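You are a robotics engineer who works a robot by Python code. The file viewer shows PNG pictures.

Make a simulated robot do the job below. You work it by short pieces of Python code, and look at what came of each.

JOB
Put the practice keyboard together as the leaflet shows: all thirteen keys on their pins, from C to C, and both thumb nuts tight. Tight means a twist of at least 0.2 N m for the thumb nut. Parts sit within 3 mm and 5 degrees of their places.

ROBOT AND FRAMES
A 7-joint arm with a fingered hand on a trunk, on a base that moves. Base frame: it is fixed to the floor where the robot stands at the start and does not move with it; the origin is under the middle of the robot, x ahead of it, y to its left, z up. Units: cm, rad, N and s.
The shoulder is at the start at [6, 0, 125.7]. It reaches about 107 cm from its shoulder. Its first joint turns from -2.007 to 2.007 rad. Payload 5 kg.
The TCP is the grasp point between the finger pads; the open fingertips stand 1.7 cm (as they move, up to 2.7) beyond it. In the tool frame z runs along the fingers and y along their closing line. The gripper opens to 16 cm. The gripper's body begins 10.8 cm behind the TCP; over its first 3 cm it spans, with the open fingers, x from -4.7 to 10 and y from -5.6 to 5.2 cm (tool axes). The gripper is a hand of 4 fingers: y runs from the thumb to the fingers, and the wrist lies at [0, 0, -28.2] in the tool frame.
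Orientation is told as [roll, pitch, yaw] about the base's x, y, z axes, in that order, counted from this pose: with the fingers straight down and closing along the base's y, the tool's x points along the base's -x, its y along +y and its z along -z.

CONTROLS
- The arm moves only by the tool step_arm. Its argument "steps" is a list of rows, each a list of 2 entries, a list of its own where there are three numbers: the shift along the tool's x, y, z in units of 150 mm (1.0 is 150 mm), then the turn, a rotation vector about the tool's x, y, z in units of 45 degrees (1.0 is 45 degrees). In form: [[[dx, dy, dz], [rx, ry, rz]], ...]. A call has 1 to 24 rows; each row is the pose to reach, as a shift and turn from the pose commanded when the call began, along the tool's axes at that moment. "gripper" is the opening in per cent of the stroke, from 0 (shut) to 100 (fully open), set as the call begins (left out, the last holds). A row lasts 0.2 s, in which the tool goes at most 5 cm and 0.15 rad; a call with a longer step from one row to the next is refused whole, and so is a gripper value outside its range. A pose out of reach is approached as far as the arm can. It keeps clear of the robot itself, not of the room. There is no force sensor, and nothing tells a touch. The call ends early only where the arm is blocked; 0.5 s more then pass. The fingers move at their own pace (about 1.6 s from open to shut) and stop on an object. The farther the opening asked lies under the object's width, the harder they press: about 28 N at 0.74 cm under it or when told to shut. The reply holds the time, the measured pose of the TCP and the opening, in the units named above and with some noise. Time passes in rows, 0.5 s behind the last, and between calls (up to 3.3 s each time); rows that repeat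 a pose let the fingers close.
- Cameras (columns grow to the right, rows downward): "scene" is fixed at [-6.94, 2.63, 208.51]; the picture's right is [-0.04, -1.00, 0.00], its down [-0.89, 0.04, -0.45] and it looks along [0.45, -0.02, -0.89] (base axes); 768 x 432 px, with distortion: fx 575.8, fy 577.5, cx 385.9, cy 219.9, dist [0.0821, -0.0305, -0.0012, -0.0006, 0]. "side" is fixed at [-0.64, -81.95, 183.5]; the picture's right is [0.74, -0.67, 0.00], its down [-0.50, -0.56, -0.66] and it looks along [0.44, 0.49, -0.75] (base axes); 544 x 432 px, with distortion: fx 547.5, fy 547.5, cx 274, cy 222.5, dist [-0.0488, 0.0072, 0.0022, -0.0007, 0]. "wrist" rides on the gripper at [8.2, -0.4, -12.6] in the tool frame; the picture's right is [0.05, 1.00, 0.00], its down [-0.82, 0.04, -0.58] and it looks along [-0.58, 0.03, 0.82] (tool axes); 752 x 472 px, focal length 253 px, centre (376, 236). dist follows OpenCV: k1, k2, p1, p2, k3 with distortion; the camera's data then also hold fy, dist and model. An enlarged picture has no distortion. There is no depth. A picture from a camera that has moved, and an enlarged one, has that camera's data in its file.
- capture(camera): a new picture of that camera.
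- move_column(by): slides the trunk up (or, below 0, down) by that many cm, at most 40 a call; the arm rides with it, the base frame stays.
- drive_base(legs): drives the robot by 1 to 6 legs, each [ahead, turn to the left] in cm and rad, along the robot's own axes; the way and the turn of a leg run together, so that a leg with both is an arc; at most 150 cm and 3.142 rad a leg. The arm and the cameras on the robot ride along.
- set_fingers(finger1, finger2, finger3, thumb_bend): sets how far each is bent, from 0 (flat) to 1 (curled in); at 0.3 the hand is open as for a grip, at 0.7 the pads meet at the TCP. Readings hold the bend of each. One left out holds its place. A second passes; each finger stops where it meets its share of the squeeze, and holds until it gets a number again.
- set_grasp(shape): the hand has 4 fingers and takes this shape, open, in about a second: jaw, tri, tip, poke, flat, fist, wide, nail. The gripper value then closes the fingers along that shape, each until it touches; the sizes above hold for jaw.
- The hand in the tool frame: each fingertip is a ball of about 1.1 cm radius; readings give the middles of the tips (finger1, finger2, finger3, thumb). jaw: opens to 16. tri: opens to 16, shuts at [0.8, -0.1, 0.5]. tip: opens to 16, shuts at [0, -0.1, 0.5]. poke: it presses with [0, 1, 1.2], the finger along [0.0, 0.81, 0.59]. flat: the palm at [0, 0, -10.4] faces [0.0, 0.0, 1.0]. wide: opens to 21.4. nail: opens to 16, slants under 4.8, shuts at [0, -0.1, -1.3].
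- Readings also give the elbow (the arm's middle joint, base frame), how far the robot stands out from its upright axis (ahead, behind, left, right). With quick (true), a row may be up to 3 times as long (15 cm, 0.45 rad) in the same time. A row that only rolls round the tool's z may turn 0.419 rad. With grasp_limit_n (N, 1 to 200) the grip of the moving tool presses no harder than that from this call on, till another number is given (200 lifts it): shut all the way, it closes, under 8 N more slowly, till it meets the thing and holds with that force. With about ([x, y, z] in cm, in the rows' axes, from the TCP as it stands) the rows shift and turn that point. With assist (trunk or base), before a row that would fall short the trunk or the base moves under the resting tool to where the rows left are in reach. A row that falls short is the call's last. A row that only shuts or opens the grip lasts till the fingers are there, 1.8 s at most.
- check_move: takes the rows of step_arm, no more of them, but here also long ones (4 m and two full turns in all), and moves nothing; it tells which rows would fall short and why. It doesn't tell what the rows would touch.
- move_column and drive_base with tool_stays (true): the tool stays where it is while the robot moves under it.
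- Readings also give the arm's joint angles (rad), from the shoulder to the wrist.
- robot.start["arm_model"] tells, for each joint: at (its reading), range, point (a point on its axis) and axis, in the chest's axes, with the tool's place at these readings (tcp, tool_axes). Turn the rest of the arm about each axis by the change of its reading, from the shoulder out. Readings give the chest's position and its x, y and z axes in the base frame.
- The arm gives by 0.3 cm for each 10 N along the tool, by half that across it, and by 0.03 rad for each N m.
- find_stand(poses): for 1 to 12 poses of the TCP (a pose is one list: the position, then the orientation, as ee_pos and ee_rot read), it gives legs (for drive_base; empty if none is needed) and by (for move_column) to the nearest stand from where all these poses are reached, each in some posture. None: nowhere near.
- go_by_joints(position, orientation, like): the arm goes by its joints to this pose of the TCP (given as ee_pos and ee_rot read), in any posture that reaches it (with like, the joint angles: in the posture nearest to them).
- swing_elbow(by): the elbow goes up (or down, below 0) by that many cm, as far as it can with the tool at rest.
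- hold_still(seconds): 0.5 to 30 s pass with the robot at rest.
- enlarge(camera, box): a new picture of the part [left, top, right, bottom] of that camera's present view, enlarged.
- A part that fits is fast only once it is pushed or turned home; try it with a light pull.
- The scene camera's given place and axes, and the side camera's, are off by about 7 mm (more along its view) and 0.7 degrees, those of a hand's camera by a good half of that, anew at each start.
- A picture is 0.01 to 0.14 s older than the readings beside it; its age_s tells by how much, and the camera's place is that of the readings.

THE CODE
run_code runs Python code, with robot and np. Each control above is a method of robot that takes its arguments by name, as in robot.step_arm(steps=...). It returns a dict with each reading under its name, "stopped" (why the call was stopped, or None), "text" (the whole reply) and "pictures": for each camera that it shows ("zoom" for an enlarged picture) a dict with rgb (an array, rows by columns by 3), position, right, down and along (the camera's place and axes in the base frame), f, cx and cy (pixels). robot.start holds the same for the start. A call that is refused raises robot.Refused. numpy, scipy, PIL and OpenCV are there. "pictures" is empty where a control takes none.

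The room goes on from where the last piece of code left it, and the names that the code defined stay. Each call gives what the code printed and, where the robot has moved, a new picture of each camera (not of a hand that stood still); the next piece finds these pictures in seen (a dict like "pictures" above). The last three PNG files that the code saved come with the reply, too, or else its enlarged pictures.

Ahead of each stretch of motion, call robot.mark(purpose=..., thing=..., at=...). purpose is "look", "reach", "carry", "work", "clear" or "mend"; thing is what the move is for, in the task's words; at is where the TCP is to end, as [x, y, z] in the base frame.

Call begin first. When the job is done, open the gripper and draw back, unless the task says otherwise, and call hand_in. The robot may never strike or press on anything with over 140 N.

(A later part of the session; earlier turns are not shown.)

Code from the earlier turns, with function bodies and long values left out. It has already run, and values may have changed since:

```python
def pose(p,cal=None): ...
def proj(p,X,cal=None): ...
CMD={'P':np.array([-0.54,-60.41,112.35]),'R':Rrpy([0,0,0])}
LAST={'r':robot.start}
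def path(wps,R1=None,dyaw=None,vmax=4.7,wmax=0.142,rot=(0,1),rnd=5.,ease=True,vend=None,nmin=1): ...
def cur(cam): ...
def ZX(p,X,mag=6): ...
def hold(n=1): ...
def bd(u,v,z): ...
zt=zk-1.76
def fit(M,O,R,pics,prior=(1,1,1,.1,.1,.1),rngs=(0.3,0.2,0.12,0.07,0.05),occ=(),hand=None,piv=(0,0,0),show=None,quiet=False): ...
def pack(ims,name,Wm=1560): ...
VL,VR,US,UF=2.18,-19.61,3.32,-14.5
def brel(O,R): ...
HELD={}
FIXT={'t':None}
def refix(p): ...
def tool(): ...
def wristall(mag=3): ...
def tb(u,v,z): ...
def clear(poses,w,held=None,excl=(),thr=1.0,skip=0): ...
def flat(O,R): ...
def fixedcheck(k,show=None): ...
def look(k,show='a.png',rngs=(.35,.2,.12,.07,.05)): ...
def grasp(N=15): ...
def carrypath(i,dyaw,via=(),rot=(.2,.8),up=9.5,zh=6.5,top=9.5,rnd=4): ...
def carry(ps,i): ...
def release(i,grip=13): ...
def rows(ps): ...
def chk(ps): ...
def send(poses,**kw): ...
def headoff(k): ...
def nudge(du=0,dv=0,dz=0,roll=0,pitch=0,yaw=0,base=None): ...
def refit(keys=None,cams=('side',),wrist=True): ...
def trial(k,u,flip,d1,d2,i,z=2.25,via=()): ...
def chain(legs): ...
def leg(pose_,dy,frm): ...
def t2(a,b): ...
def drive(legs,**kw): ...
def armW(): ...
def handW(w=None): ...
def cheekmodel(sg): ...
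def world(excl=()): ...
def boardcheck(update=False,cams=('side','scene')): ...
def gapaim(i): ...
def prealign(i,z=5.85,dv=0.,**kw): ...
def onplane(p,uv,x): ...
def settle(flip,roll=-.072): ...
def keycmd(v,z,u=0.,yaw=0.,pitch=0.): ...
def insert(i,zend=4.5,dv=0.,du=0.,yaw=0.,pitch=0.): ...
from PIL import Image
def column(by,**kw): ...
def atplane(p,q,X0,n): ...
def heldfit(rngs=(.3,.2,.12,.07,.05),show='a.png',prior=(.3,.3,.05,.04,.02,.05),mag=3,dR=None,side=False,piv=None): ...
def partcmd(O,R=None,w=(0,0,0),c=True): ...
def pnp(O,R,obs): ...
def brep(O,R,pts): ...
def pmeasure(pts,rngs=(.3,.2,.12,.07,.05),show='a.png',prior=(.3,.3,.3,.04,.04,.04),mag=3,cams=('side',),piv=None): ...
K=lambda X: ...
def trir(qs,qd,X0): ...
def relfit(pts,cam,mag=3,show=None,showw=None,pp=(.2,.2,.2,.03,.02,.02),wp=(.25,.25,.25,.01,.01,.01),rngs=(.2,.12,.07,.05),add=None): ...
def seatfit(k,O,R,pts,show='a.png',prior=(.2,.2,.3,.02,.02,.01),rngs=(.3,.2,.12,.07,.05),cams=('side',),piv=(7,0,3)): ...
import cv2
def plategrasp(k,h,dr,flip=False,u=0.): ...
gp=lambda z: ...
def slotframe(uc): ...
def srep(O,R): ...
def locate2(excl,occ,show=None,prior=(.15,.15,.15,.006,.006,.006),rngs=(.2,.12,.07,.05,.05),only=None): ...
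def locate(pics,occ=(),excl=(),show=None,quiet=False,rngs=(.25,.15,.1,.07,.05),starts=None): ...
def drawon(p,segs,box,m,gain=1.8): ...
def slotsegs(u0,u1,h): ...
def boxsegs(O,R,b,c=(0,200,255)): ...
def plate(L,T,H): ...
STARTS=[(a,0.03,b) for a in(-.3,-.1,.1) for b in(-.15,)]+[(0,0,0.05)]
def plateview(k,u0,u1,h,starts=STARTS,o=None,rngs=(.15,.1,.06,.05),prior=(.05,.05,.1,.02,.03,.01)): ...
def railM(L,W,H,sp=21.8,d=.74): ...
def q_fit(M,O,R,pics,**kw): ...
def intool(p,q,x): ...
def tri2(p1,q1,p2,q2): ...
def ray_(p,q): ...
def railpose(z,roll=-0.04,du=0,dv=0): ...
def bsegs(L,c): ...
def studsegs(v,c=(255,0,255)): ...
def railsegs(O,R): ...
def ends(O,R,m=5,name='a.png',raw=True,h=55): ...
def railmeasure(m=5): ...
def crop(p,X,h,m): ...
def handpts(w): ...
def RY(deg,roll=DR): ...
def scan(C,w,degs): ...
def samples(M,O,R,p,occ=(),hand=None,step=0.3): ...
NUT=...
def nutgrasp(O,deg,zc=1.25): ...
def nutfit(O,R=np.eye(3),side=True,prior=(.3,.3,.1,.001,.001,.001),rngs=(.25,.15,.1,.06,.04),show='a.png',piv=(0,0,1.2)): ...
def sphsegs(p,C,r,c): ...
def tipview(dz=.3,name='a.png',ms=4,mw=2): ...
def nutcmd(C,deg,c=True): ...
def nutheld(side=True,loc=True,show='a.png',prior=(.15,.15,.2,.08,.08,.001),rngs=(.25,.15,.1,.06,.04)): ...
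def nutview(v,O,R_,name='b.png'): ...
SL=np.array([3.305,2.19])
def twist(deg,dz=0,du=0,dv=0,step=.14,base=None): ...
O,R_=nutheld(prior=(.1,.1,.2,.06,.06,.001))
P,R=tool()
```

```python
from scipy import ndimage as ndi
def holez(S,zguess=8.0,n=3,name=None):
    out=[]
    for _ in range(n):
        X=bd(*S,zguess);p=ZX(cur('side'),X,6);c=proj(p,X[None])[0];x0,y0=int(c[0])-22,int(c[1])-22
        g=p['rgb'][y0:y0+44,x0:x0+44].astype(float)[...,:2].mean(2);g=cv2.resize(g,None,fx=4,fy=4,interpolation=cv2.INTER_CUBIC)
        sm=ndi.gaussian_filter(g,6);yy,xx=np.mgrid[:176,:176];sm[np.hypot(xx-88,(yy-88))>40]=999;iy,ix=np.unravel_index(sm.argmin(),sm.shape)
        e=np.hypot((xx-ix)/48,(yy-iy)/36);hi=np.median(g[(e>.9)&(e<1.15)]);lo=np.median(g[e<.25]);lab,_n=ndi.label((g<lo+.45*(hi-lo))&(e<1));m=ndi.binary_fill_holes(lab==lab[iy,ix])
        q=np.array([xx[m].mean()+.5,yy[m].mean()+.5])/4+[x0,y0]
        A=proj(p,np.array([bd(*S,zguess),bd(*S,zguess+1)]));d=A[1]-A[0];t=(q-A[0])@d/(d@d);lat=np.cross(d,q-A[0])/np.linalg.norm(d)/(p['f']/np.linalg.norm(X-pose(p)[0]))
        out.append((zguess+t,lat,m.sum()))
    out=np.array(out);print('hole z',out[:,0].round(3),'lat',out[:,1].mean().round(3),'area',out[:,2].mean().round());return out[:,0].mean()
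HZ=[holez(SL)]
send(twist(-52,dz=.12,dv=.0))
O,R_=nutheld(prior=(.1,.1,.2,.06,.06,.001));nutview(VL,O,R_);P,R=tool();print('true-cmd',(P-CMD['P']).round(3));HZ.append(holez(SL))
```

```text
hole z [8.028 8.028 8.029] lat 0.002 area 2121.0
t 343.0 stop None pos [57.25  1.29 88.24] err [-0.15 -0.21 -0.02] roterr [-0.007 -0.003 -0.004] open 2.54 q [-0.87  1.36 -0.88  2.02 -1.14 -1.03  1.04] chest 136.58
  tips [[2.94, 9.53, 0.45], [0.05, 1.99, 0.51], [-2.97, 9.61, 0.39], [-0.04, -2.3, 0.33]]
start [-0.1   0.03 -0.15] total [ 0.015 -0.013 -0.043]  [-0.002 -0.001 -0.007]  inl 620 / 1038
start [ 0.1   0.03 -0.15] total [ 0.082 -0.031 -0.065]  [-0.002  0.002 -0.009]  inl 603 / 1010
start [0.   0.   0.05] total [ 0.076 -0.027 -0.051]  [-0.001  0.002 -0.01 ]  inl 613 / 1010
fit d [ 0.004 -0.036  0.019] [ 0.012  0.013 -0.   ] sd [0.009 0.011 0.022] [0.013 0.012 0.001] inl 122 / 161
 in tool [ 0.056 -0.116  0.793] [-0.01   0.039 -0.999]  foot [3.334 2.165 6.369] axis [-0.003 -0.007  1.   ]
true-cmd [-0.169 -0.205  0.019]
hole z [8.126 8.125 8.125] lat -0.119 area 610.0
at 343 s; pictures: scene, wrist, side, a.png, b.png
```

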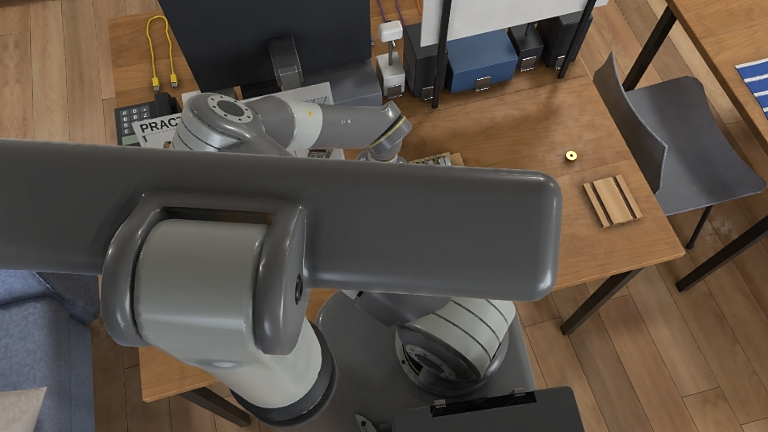

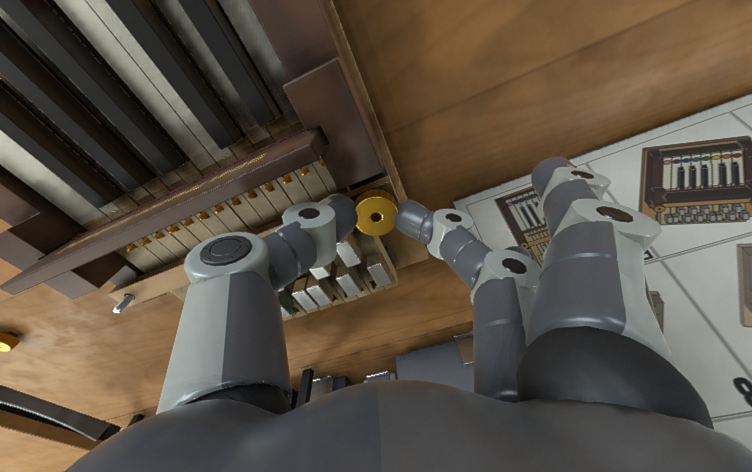

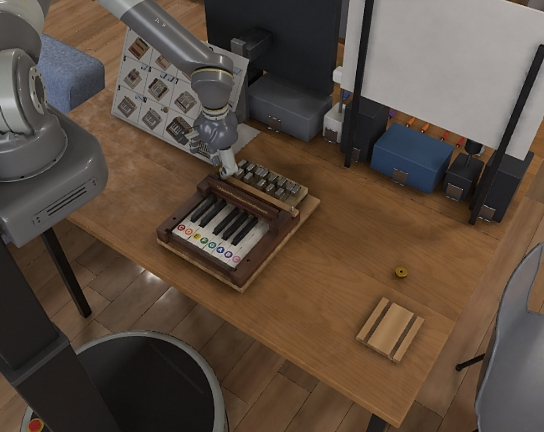

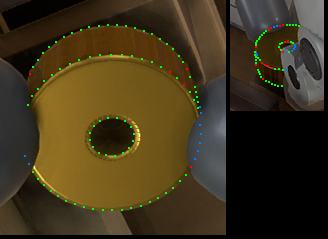

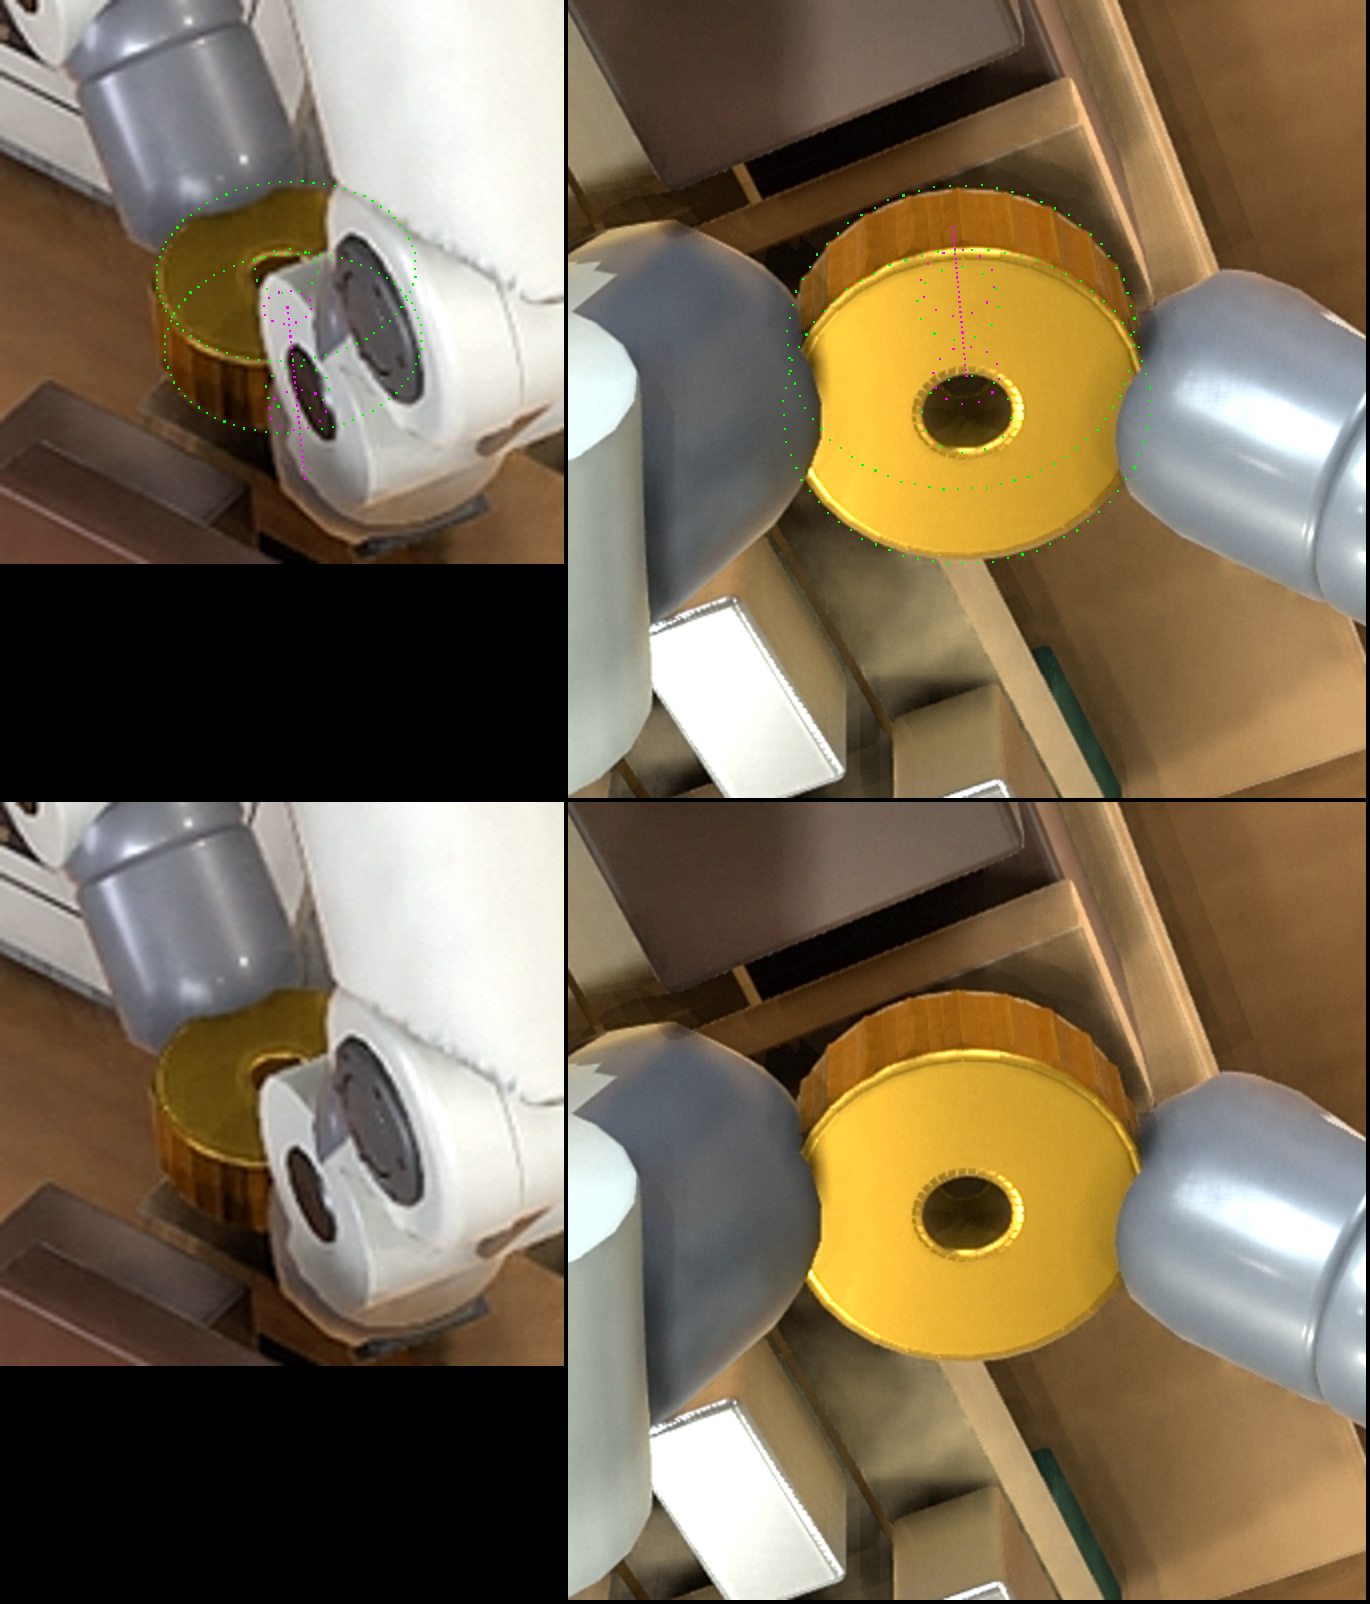

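```python
def nutz(S,z,show='c.png',n=1):
    out=[]
    for _ in range(n):
        O=bd(*S,z);p=ZX(cur('side'),O+[0,0,1.2],6)
        O,_r=fit(NUT,O,np.eye(3),[p],hand=handW(),prior=(.003,.003,.2,.0001,.0001,.0001),rngs=(.15,.1,.06,.04),show=show,quiet=n>1);out.append(O[2]-zt)
    print('foot z',np.round(out,3));return np.mean(out)
def fingerat(S,z,deg,ang,r,yt):
    """tool pose with the middle finger's lowest point at height z, at angle ang and radius r from the stud"""
    R=RY(deg,0);C=bd(S[0]+r*np.cos(ang),S[1]+r*np.sin(ang),z+1.08);return C-R@np.array([0,yt,.9]),R
HELD.clear()
P,R=tool();OFF=np.array([-.19,-.17,-.12])
send(hold(1),gripper=22)
yt=LAST['r']['fingertips'][1][1]
A0=np.radians(105)
Pt,Rt=fingerat(SL,8.12+.45,15,A0,1.1,2.65)
ps=path([CMD['P']+[0,0,1.9],Pt-OFF],Rt,rot=(.1,1),rnd=1.0);clear(ps,3.5,thr=.8)
send(ps)
FIXT['t']=None;locate(wristall(),starts=STARTS[1:]);P,R=tool();print('true-cmd',(P-CMD['P']).round(3),'tip',brel(P+R@(np.array(LAST['r']['fingertips'][1])+[0,0,.3]),R)[0].round(2))
ZF=[nutz(SL,6.38)];HZ.append(holez(SL));nutview(VL,bd(*SL,ZF[-1]),np.eye(3))
```

```text
t 344.1 stop None pos [57.3   1.48 88.14] err [-0.1  -0.03 -0.12] roterr [-0.006 -0.001 -0.004] open 3.39 q [-0.87  1.36 -0.88  2.01 -1.14 -1.03  1.04] chest 136.58
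  tips [[3.03, 9.68, 0.33], [0.01, 2.53, 0.56], [-3.01, 9.87, 0.29], [-0.11, -2.88, 0.28]]
clearance {('rail', 'hand'): (0.42, 1), ('cL', 'hand'): (0.57, 1)}
t 345.8 stop None pos [58.07 -0.22 90.29] err [ 0.02 -0.29 -0.29] roterr [0.001 0.001 0.002] open 3.37 q [-0.93  1.43 -0.99  2.   -1.14 -1.16  0.43] chest 137.17
  tips [[2.96, 12.45, -1.37], [-0.02, 2.88, 0.68], [-3.02, 12.48, -1.54], [-0.01, -2.97, 0.39]]
start [-0.1   0.03 -0.15] total [-0.094 -0.085 -0.232]  [0.002 0.    0.006]  inl 247 / 1101
start [ 0.1   0.03 -0.15] total [ 0.165 -0.123 -0.123]  [0.001 0.001 0.003]  inl 425 / 1103
start [0.   0.   0.05] total [ 0.14  -0.185 -0.09 ]  [-0.001  0.002  0.002]  inl 664 / 1096
true-cmd [-0.157 -0.14  -0.204] tip [3.02 3.5  9.49]
fit d [ 0.    -0.    -0.026] [-0.  0.  0.] sd [0.003 0.003 0.015] [0. 0. 0.] inl 93 / 98
foot z [6.354]
hole z [8.01  8.01  8.009] lat -0.003 area 2095.0
at 346 s; pictures: scene, wrist, side, c.png, b.png
```

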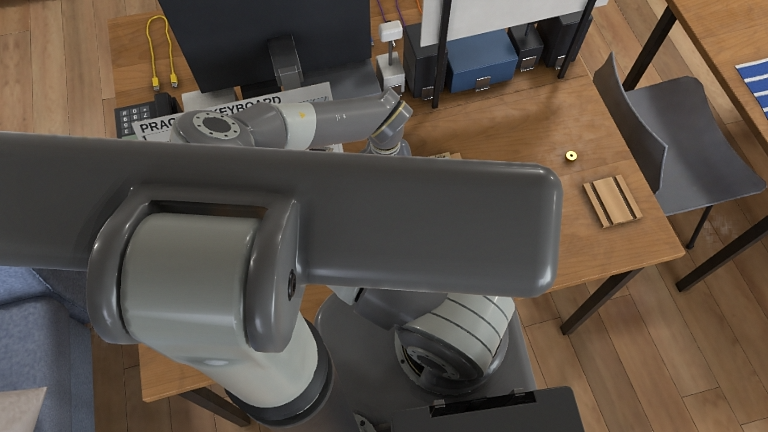

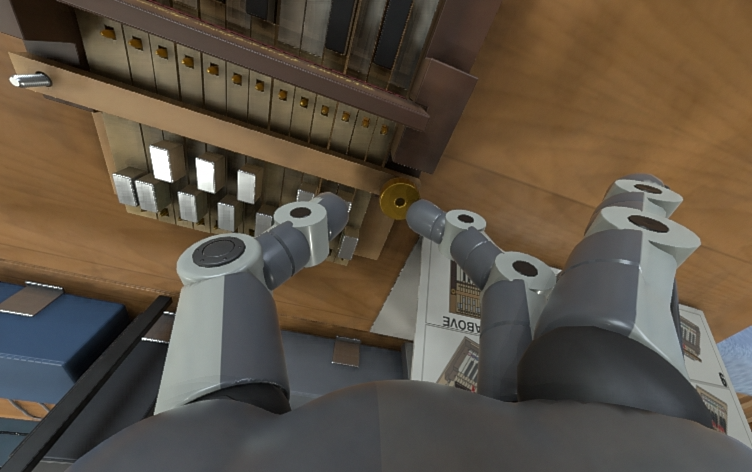

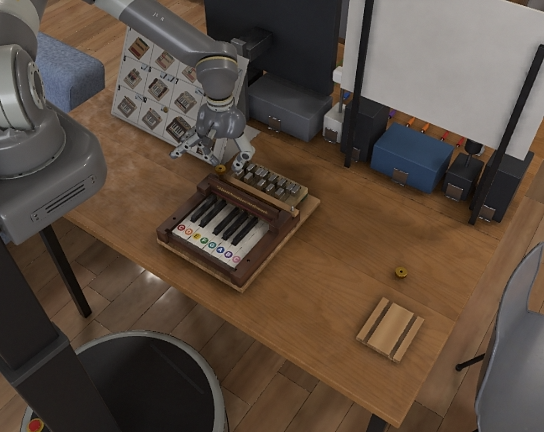

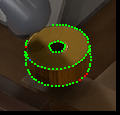

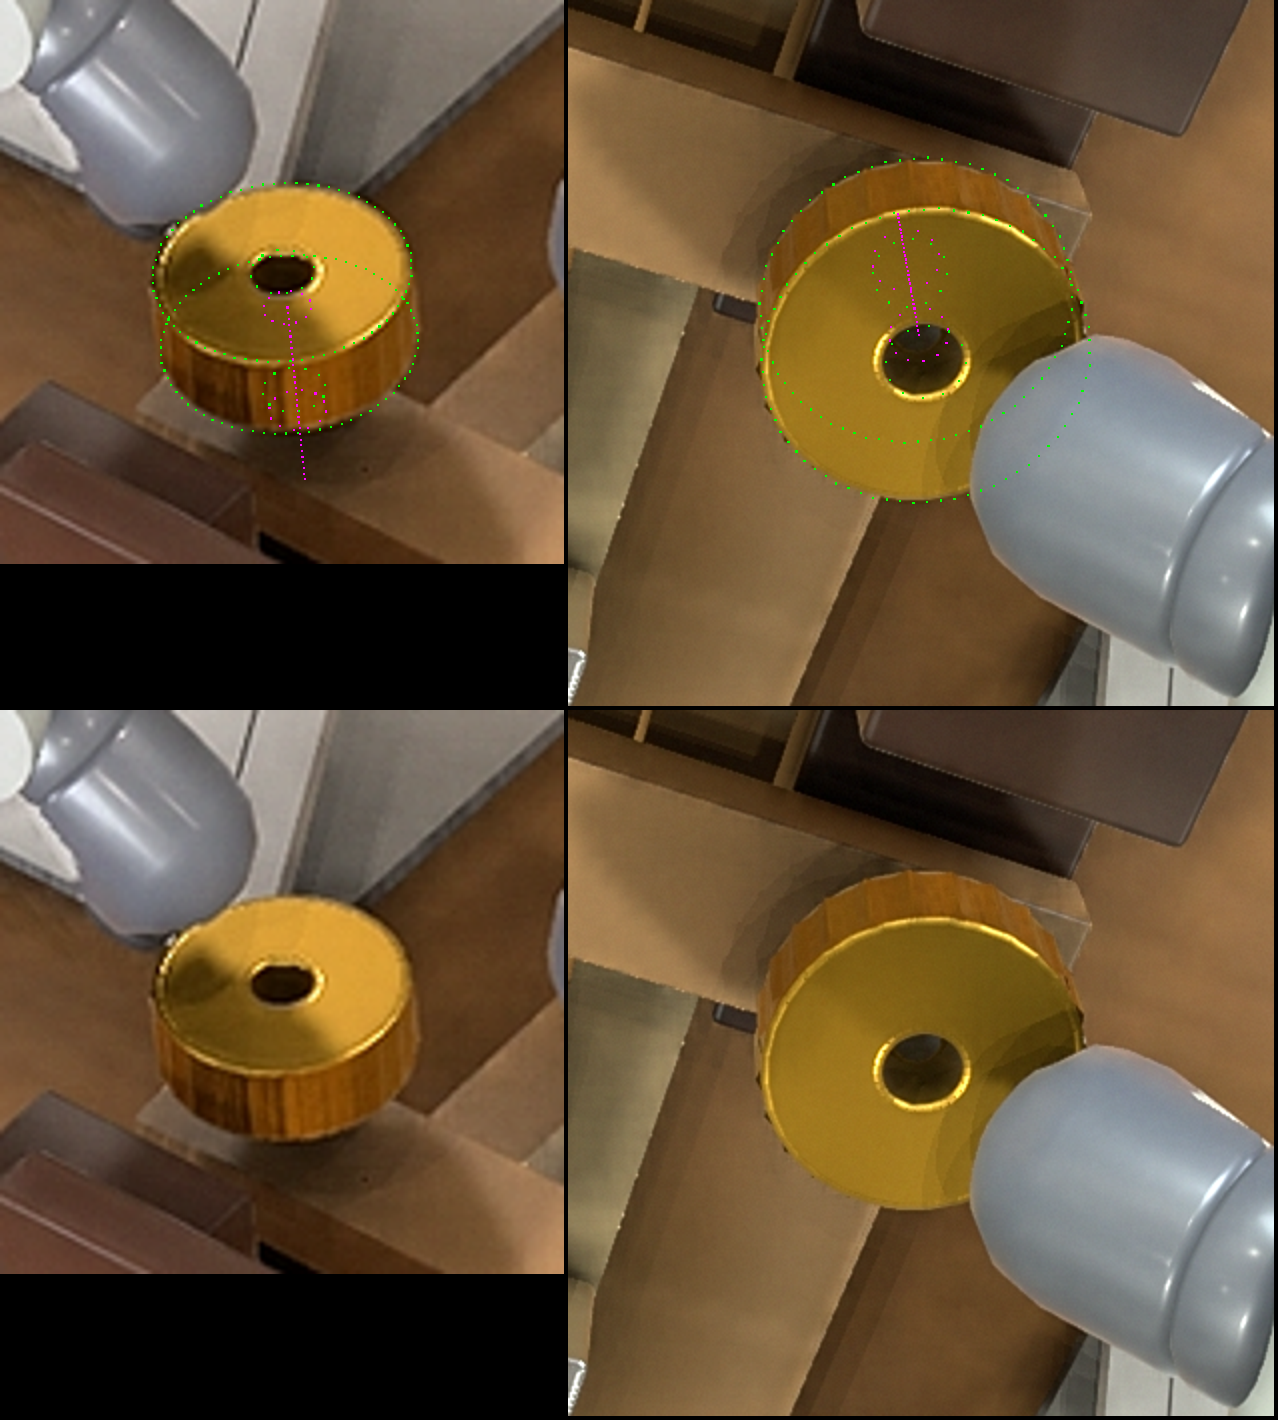

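```python
def tipb():
    P,R=tool();return brel(P+R@(np.array(LAST['r']['fingertips'][1])+[0,0,.3]),R)[0]
t=tipb();want=np.r_[SL+1.0*np.array([np.cos(A0),np.sin(A0)]),8.07+1.08-.25];d=want-t;print(d)
send([nudge(d[0],d[1],d[2]*.3),nudge(*d)])
FIXT['t']=None;locate(wristall(),starts=STARTS[1:]);P,R=tool();print('true-cmd',(P-CMD['P']).round(3),'tip',tipb().round(2))
ZF.append(nutz(SL,6.35));nutview(VL,bd(*SL,ZF[-1]),np.eye(3))
```

```text
[ 0.026 -0.348 -0.592]
t 346.6 stop None pos [57.92 -0.29 89.9 ] err [-0.24 -0.02 -0.09] roterr [ 0.005  0.005 -0.002] open 3.41 q [-0.92  1.43 -0.98  2.   -1.14 -1.16  0.43] chest 137.21
  tips [[2.96, 12.45, -1.37], [0.0, 2.76, 0.59], [-3.02, 12.48, -1.54], [-0.01, -2.97, 0.39]]
start [-0.1   0.03 -0.15] total [ 0.025  0.076 -0.062]  [-0.     0.002  0.001]  inl 674 / 1087
start [ 0.1   0.03 -0.15] total [ 0.052  0.073 -0.068]  [-0.     0.005  0.001]  inl 681 / 1086
start [0.   0.   0.05] total [ 0.027  0.073 -0.055]  [0.    0.002 0.001]  inl 674 / 1087
true-cmd [-0.276 -0.102 -0.026] tip [2.96 3.1  9.18]
fit d [ 0.    -0.     0.002] [-0.  0.  0.] sd [0.003 0.003 0.016] [0. 0. 0.] inl 84 / 90
foot z [6.352]
at 347 s; pictures: scene, wrist, side, c.png, b.png
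```

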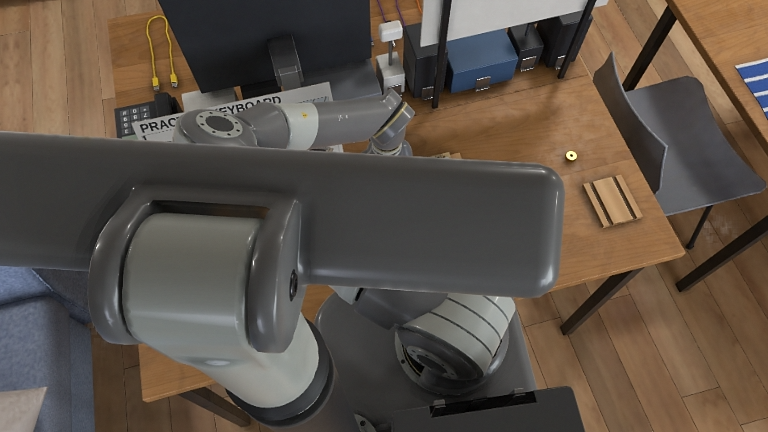

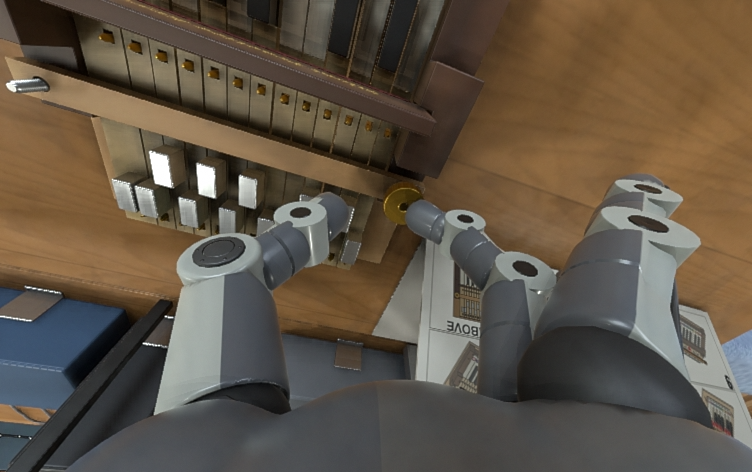

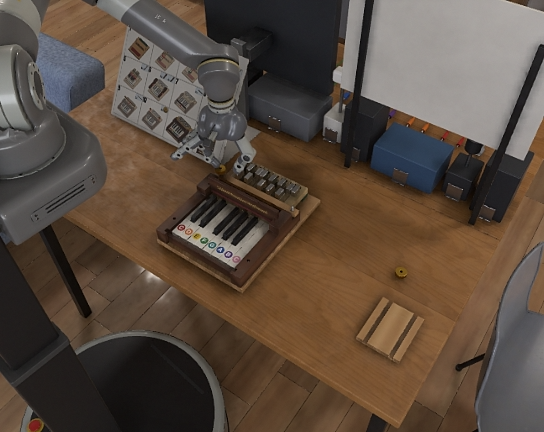

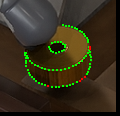

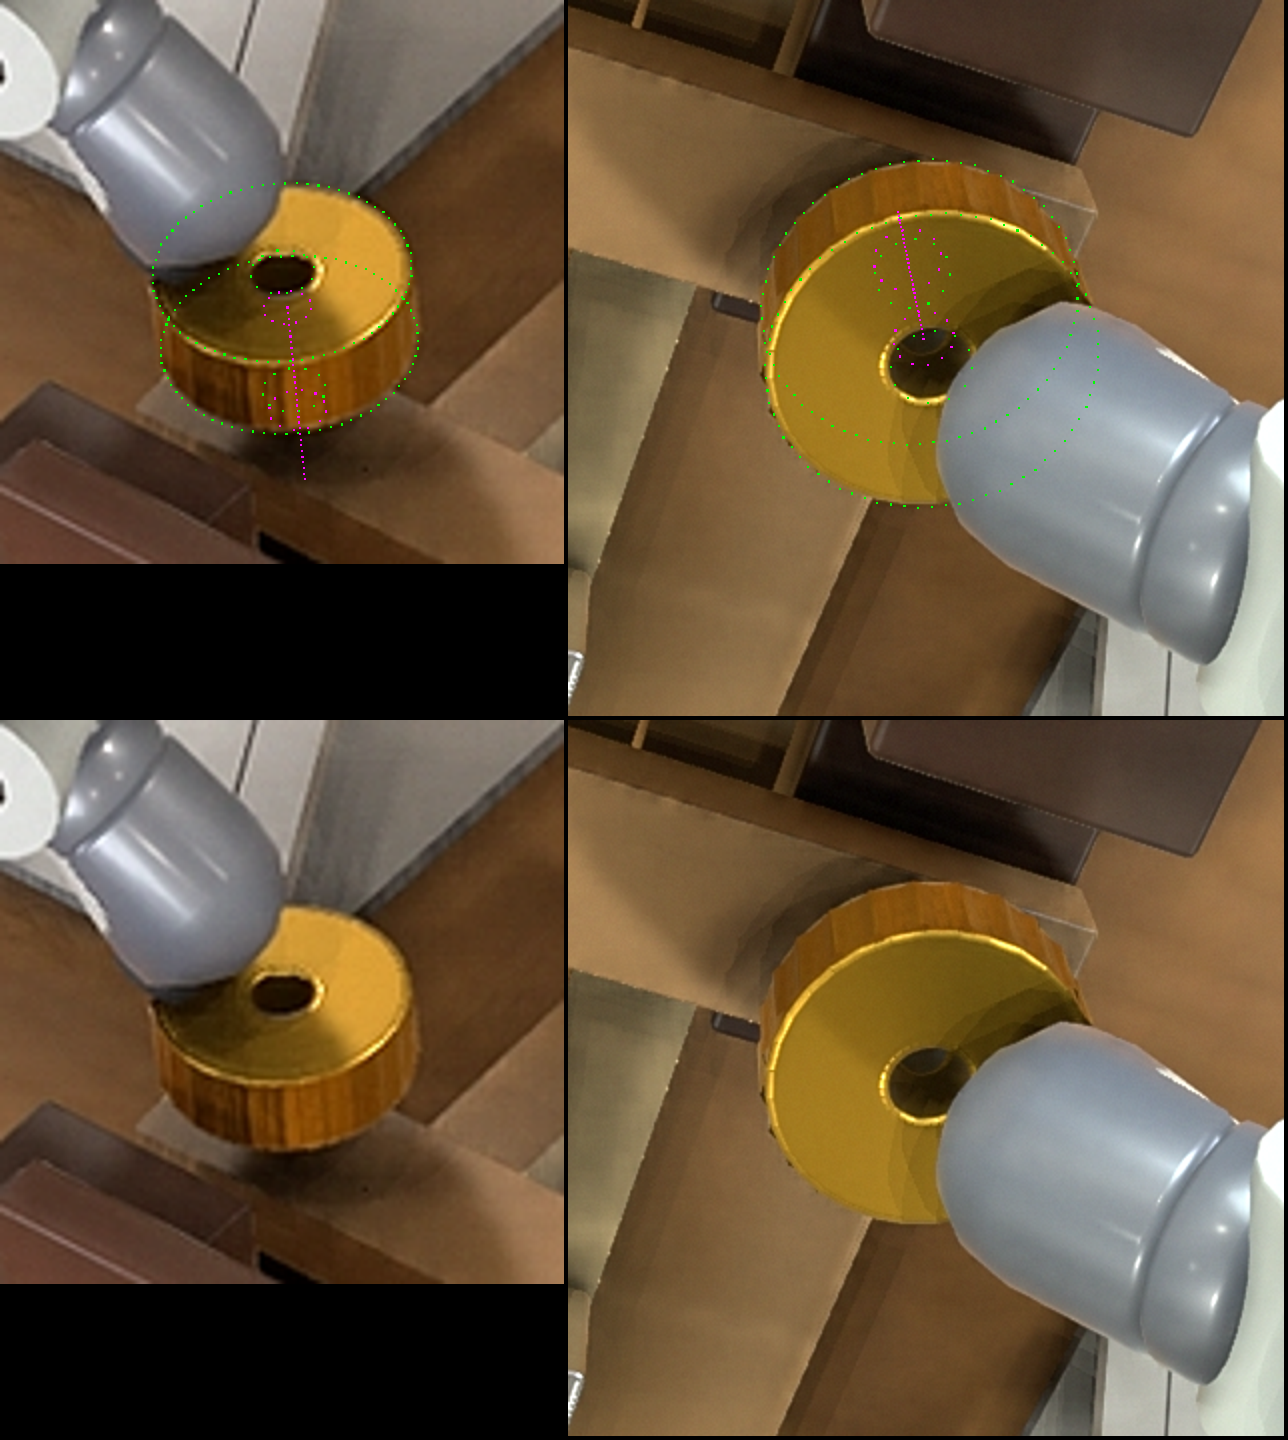

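```python
CR=dict(a=np.radians(110),r=1.03)
def crank(turns,dz,n=12,sh=(0,0)):
    N=int(round(turns*n));a0=CR['a'];r=CR['r'];out=[]
    for k in range(1,N+1):
        a=a0-2*np.pi*k/n;f=min(1,k/3);out.append(nudge(r*(np.cos(a)-np.cos(a0))+sh[0]*f,r*(np.sin(a)-np.sin(a0))+sh[1]*f,dz*k/N))
    CR['a']=a;return out
send(crank(1,-.1,sh=(.05,-.06)))
def crankcheck(S,v):
    FIXT['t']=None;locate(wristall(),starts=STARTS[1:]);P,R=tool();print('true-cmd',(P-CMD['P']).round(3),'tip',(tipb()-np.r_[S,0]).round(2))
    ZF.append(nutz(S,ZF[-1]-.05));nutview(v,bd(*S,ZF[-1]),np.eye(3))
crankcheck(SL,VL)
```

```text
t 349.5 stop None pos [57.93 -0.62 89.81] err [-0.29 -0.31 -0.08] roterr [ 0.     0.004 -0.004] open 3.46 q [-0.92  1.42 -0.99  2.   -1.15 -1.15  0.43] chest 136.63
  tips [[2.96, 12.45, -1.37], [0.01, 2.7, 0.48], [-3.02, 12.48, -1.54], [-0.01, -2.97, 0.39]]
start [-0.1   0.03 -0.15] total [ 0.041 -0.038 -0.076]  [-0.     0.002  0.002]  inl 677 / 1087
start [ 0.1   0.03 -0.15] total [ 0.07  -0.041 -0.081]  [-0.     0.004  0.001]  inl 677 / 1085
start [0.   0.   0.05] total [ 0.066 -0.043 -0.073]  [0.    0.004 0.001]  inl 681 / 1085
true-cmd [-0.36  -0.282 -0.004] tip [-0.41  0.63  9.2 ]
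fit d [-0.     0.     0.047] [-0. -0.  0.] sd [0.003 0.003 0.016] [0. 0. 0.] inl 80 / 83
foot z [6.349]
at 349 s; pictures: scene, wrist, side, c.png, b.png
```

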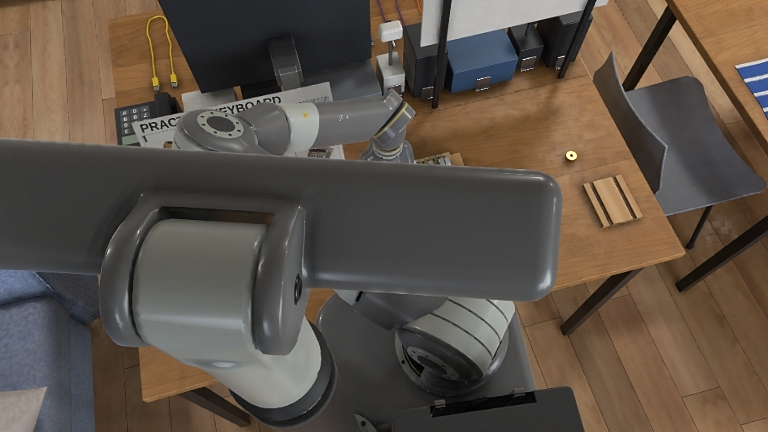

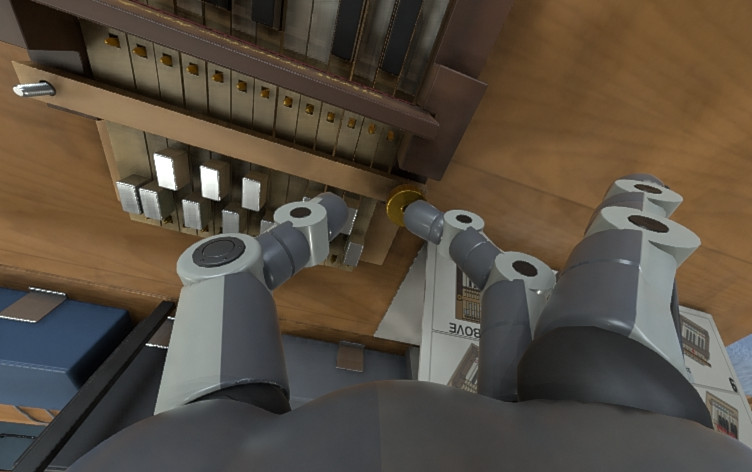

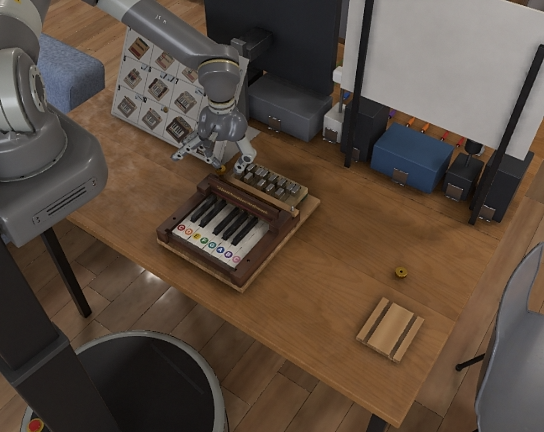

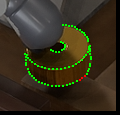

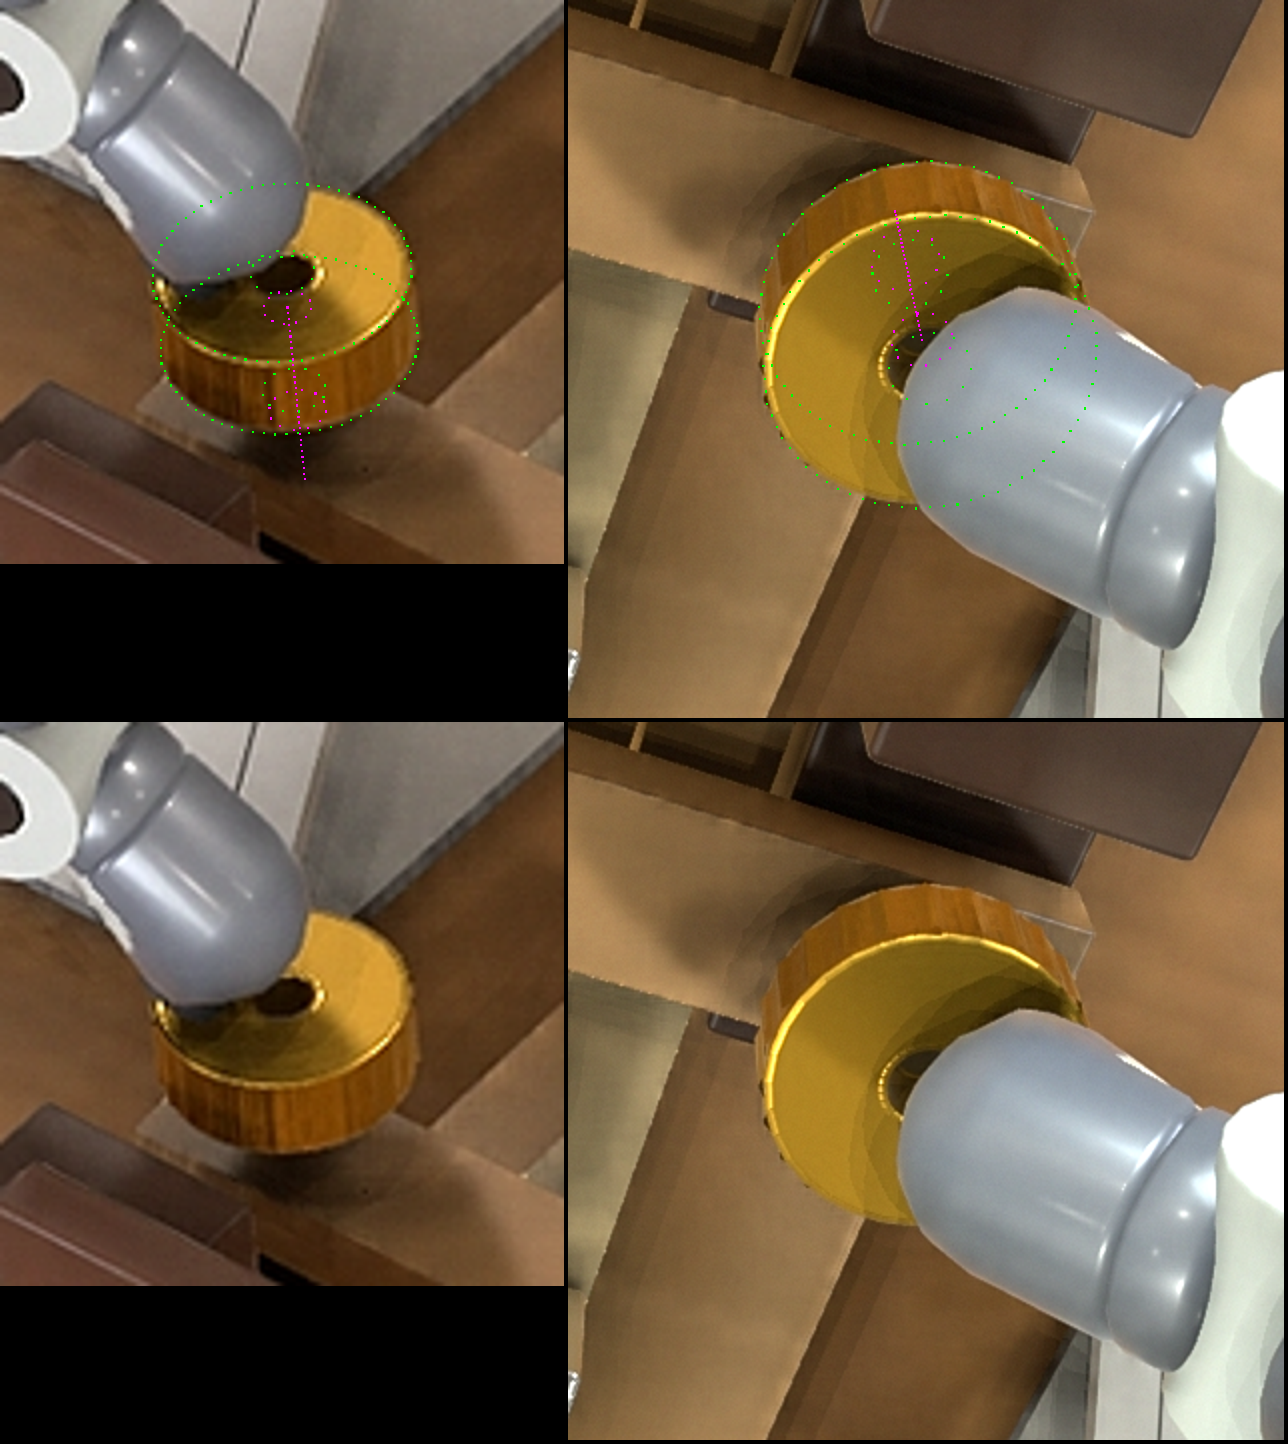

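```python
def avgshot(cam,X,mag=6,n=6):
    ps=[ZX(cur(cam),X,mag) for _ in range(n)];p=dict(ps[0]);p['rgb']=np.mean([q['rgb'] for q in ps],0);p.pop('_g',None);return refix(p) if cam=='wrist' else p
X=bd(*SL,7.7);pw=avgshot('wrist',X);ps_=avgshot('side',X)
def enh(p,X,h,m):
    c=proj(p,X[None])[0];a=p['rgb'][max(0,int(c[1]-h)):int(c[1]+h),int(c[0]-h):int(c[0]+h)];a=cv2.resize(a,None,fx=m,fy=m,interpolation=cv2.INTER_CUBIC)
    g=np.log(a.mean(2).clip(1)+4);hp=ndi.gaussian_filter(g,m*.6)-ndi.gaussian_filter(g,m*5)
    return Image.fromarray((255*(a.clip(0,255)/255)**.5).astype(np.uint8)),Image.fromarray(np.clip(128+hp*1500,0,255).astype(np.uint8)).convert('RGB')
pack(list(enh(pw,X,160,2))+list(enh(ps_,X,52,6)),'a.png',1400)
```

```text
at 349 s; pictures: a.png
```

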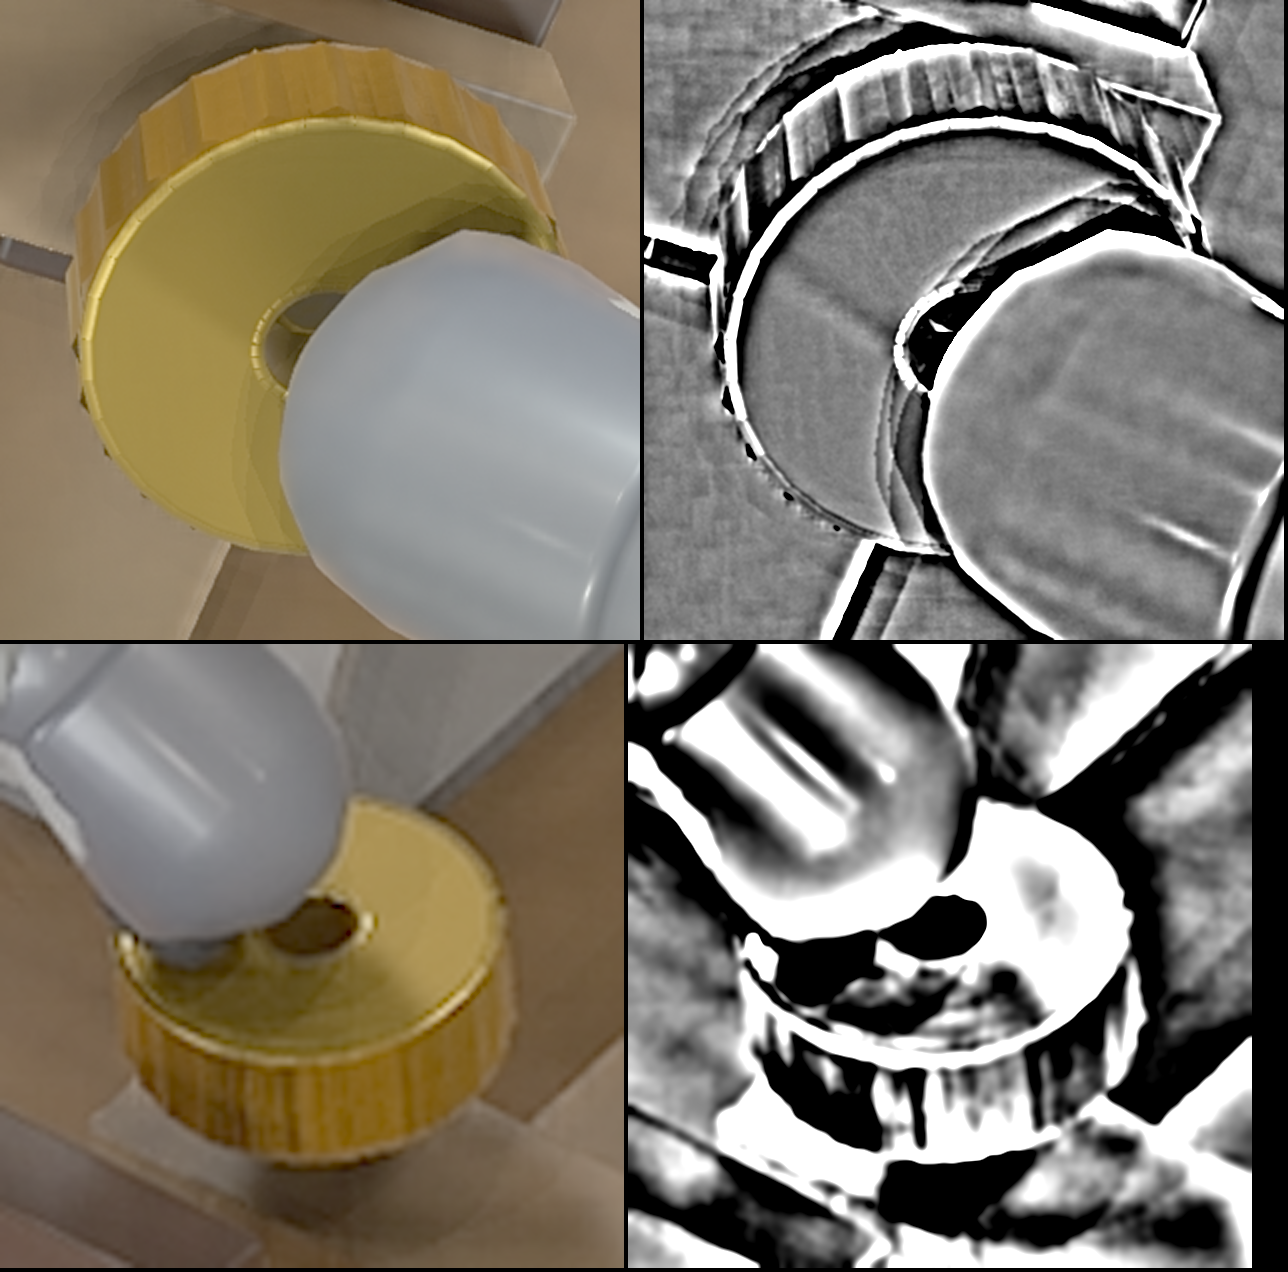

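```python
OFF=np.array([-.2,-.15,-.18])
def tipcmd(S,ang,r,z,deg,yt=2.8):
    R=RY(deg,0);a=np.radians(ang);return bd(S[0]+r*np.cos(a),S[1]+r*np.sin(a),z)-R@np.array([0,yt,.92])-OFF,R
def sweep(S,top,deg,a0,a1,r=1.75,dz=.35,n=8):
    sg=np.sign(a1-a0)
    return [tipcmd(S,a0,r+.15,top+dz+.55,deg),tipcmd(S,a0+sg*4,r,top+dz,deg)]+[tipcmd(S,a,r,top+dz-.08*k/n,deg) for k,a in enumerate(np.linspace(a0+sg*4,a1,n+1)[1:],1)]+[tipcmd(S,a1+sg*6,r+.1,top+dz+.6,deg),tipcmd(S,a1+sg*6,r-.2,top+dz+1.15,deg)]
top=8.07
ps=[tipcmd(SL,125,.85,9.5,9),tipcmd(SL,138,1.5,9.55,2),tipcmd(SL,145,1.9,9.4,-5)]+sweep(SL,top,-5,145,5)
clear(ps,3.4,thr=1.)
send(ps);crankcheck(SL,VL);HZ.append(holez(SL))
```

```text
clearance {('studs', 'hand'): (0.64, 6), ('cL', 'hand'): (0.43, 5)}
t 353.0 stop None pos [59.09 -1.19 90.37] err [-0.15 -0.16 -0.21] roterr [-0.005  0.004 -0.004] open 3.31 q [-0.87  1.38 -0.97  1.98 -1.22 -1.1   0.77] chest 136.58
  tips [[2.96, 12.45, -1.37], [0.01, 2.57, 0.58], [-3.02, 12.48, -1.54], [-0.01, -2.97, 0.39]]
start [-0.1   0.03 -0.15] total [ 0.063 -0.024 -0.063]  [-0.002  0.002  0.002]  inl 812 / 1194
start [ 0.1   0.03 -0.15] total [ 0.068 -0.025 -0.064]  [-0.002  0.003  0.002]  inl 804 / 1191
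start [0.   0.   0.05] total [ 0.066 -0.026 -0.057]  [-0.002  0.003  0.002]  inl 809 / 1191
true-cmd [-0.217 -0.146 -0.144] tip [ 1.52 -0.25  9.64]
fit d [ 0.    -0.     0.033] [-0.  0.  0.] sd [0.003 0.003 0.013] [0. 0. 0.] inl 96 / 108
foot z [6.332]
hole z [7.997 7.997 7.997] lat 0.003 area 1972.0
at 353 s; pictures: scene, wrist, side, c.png, b.png
```

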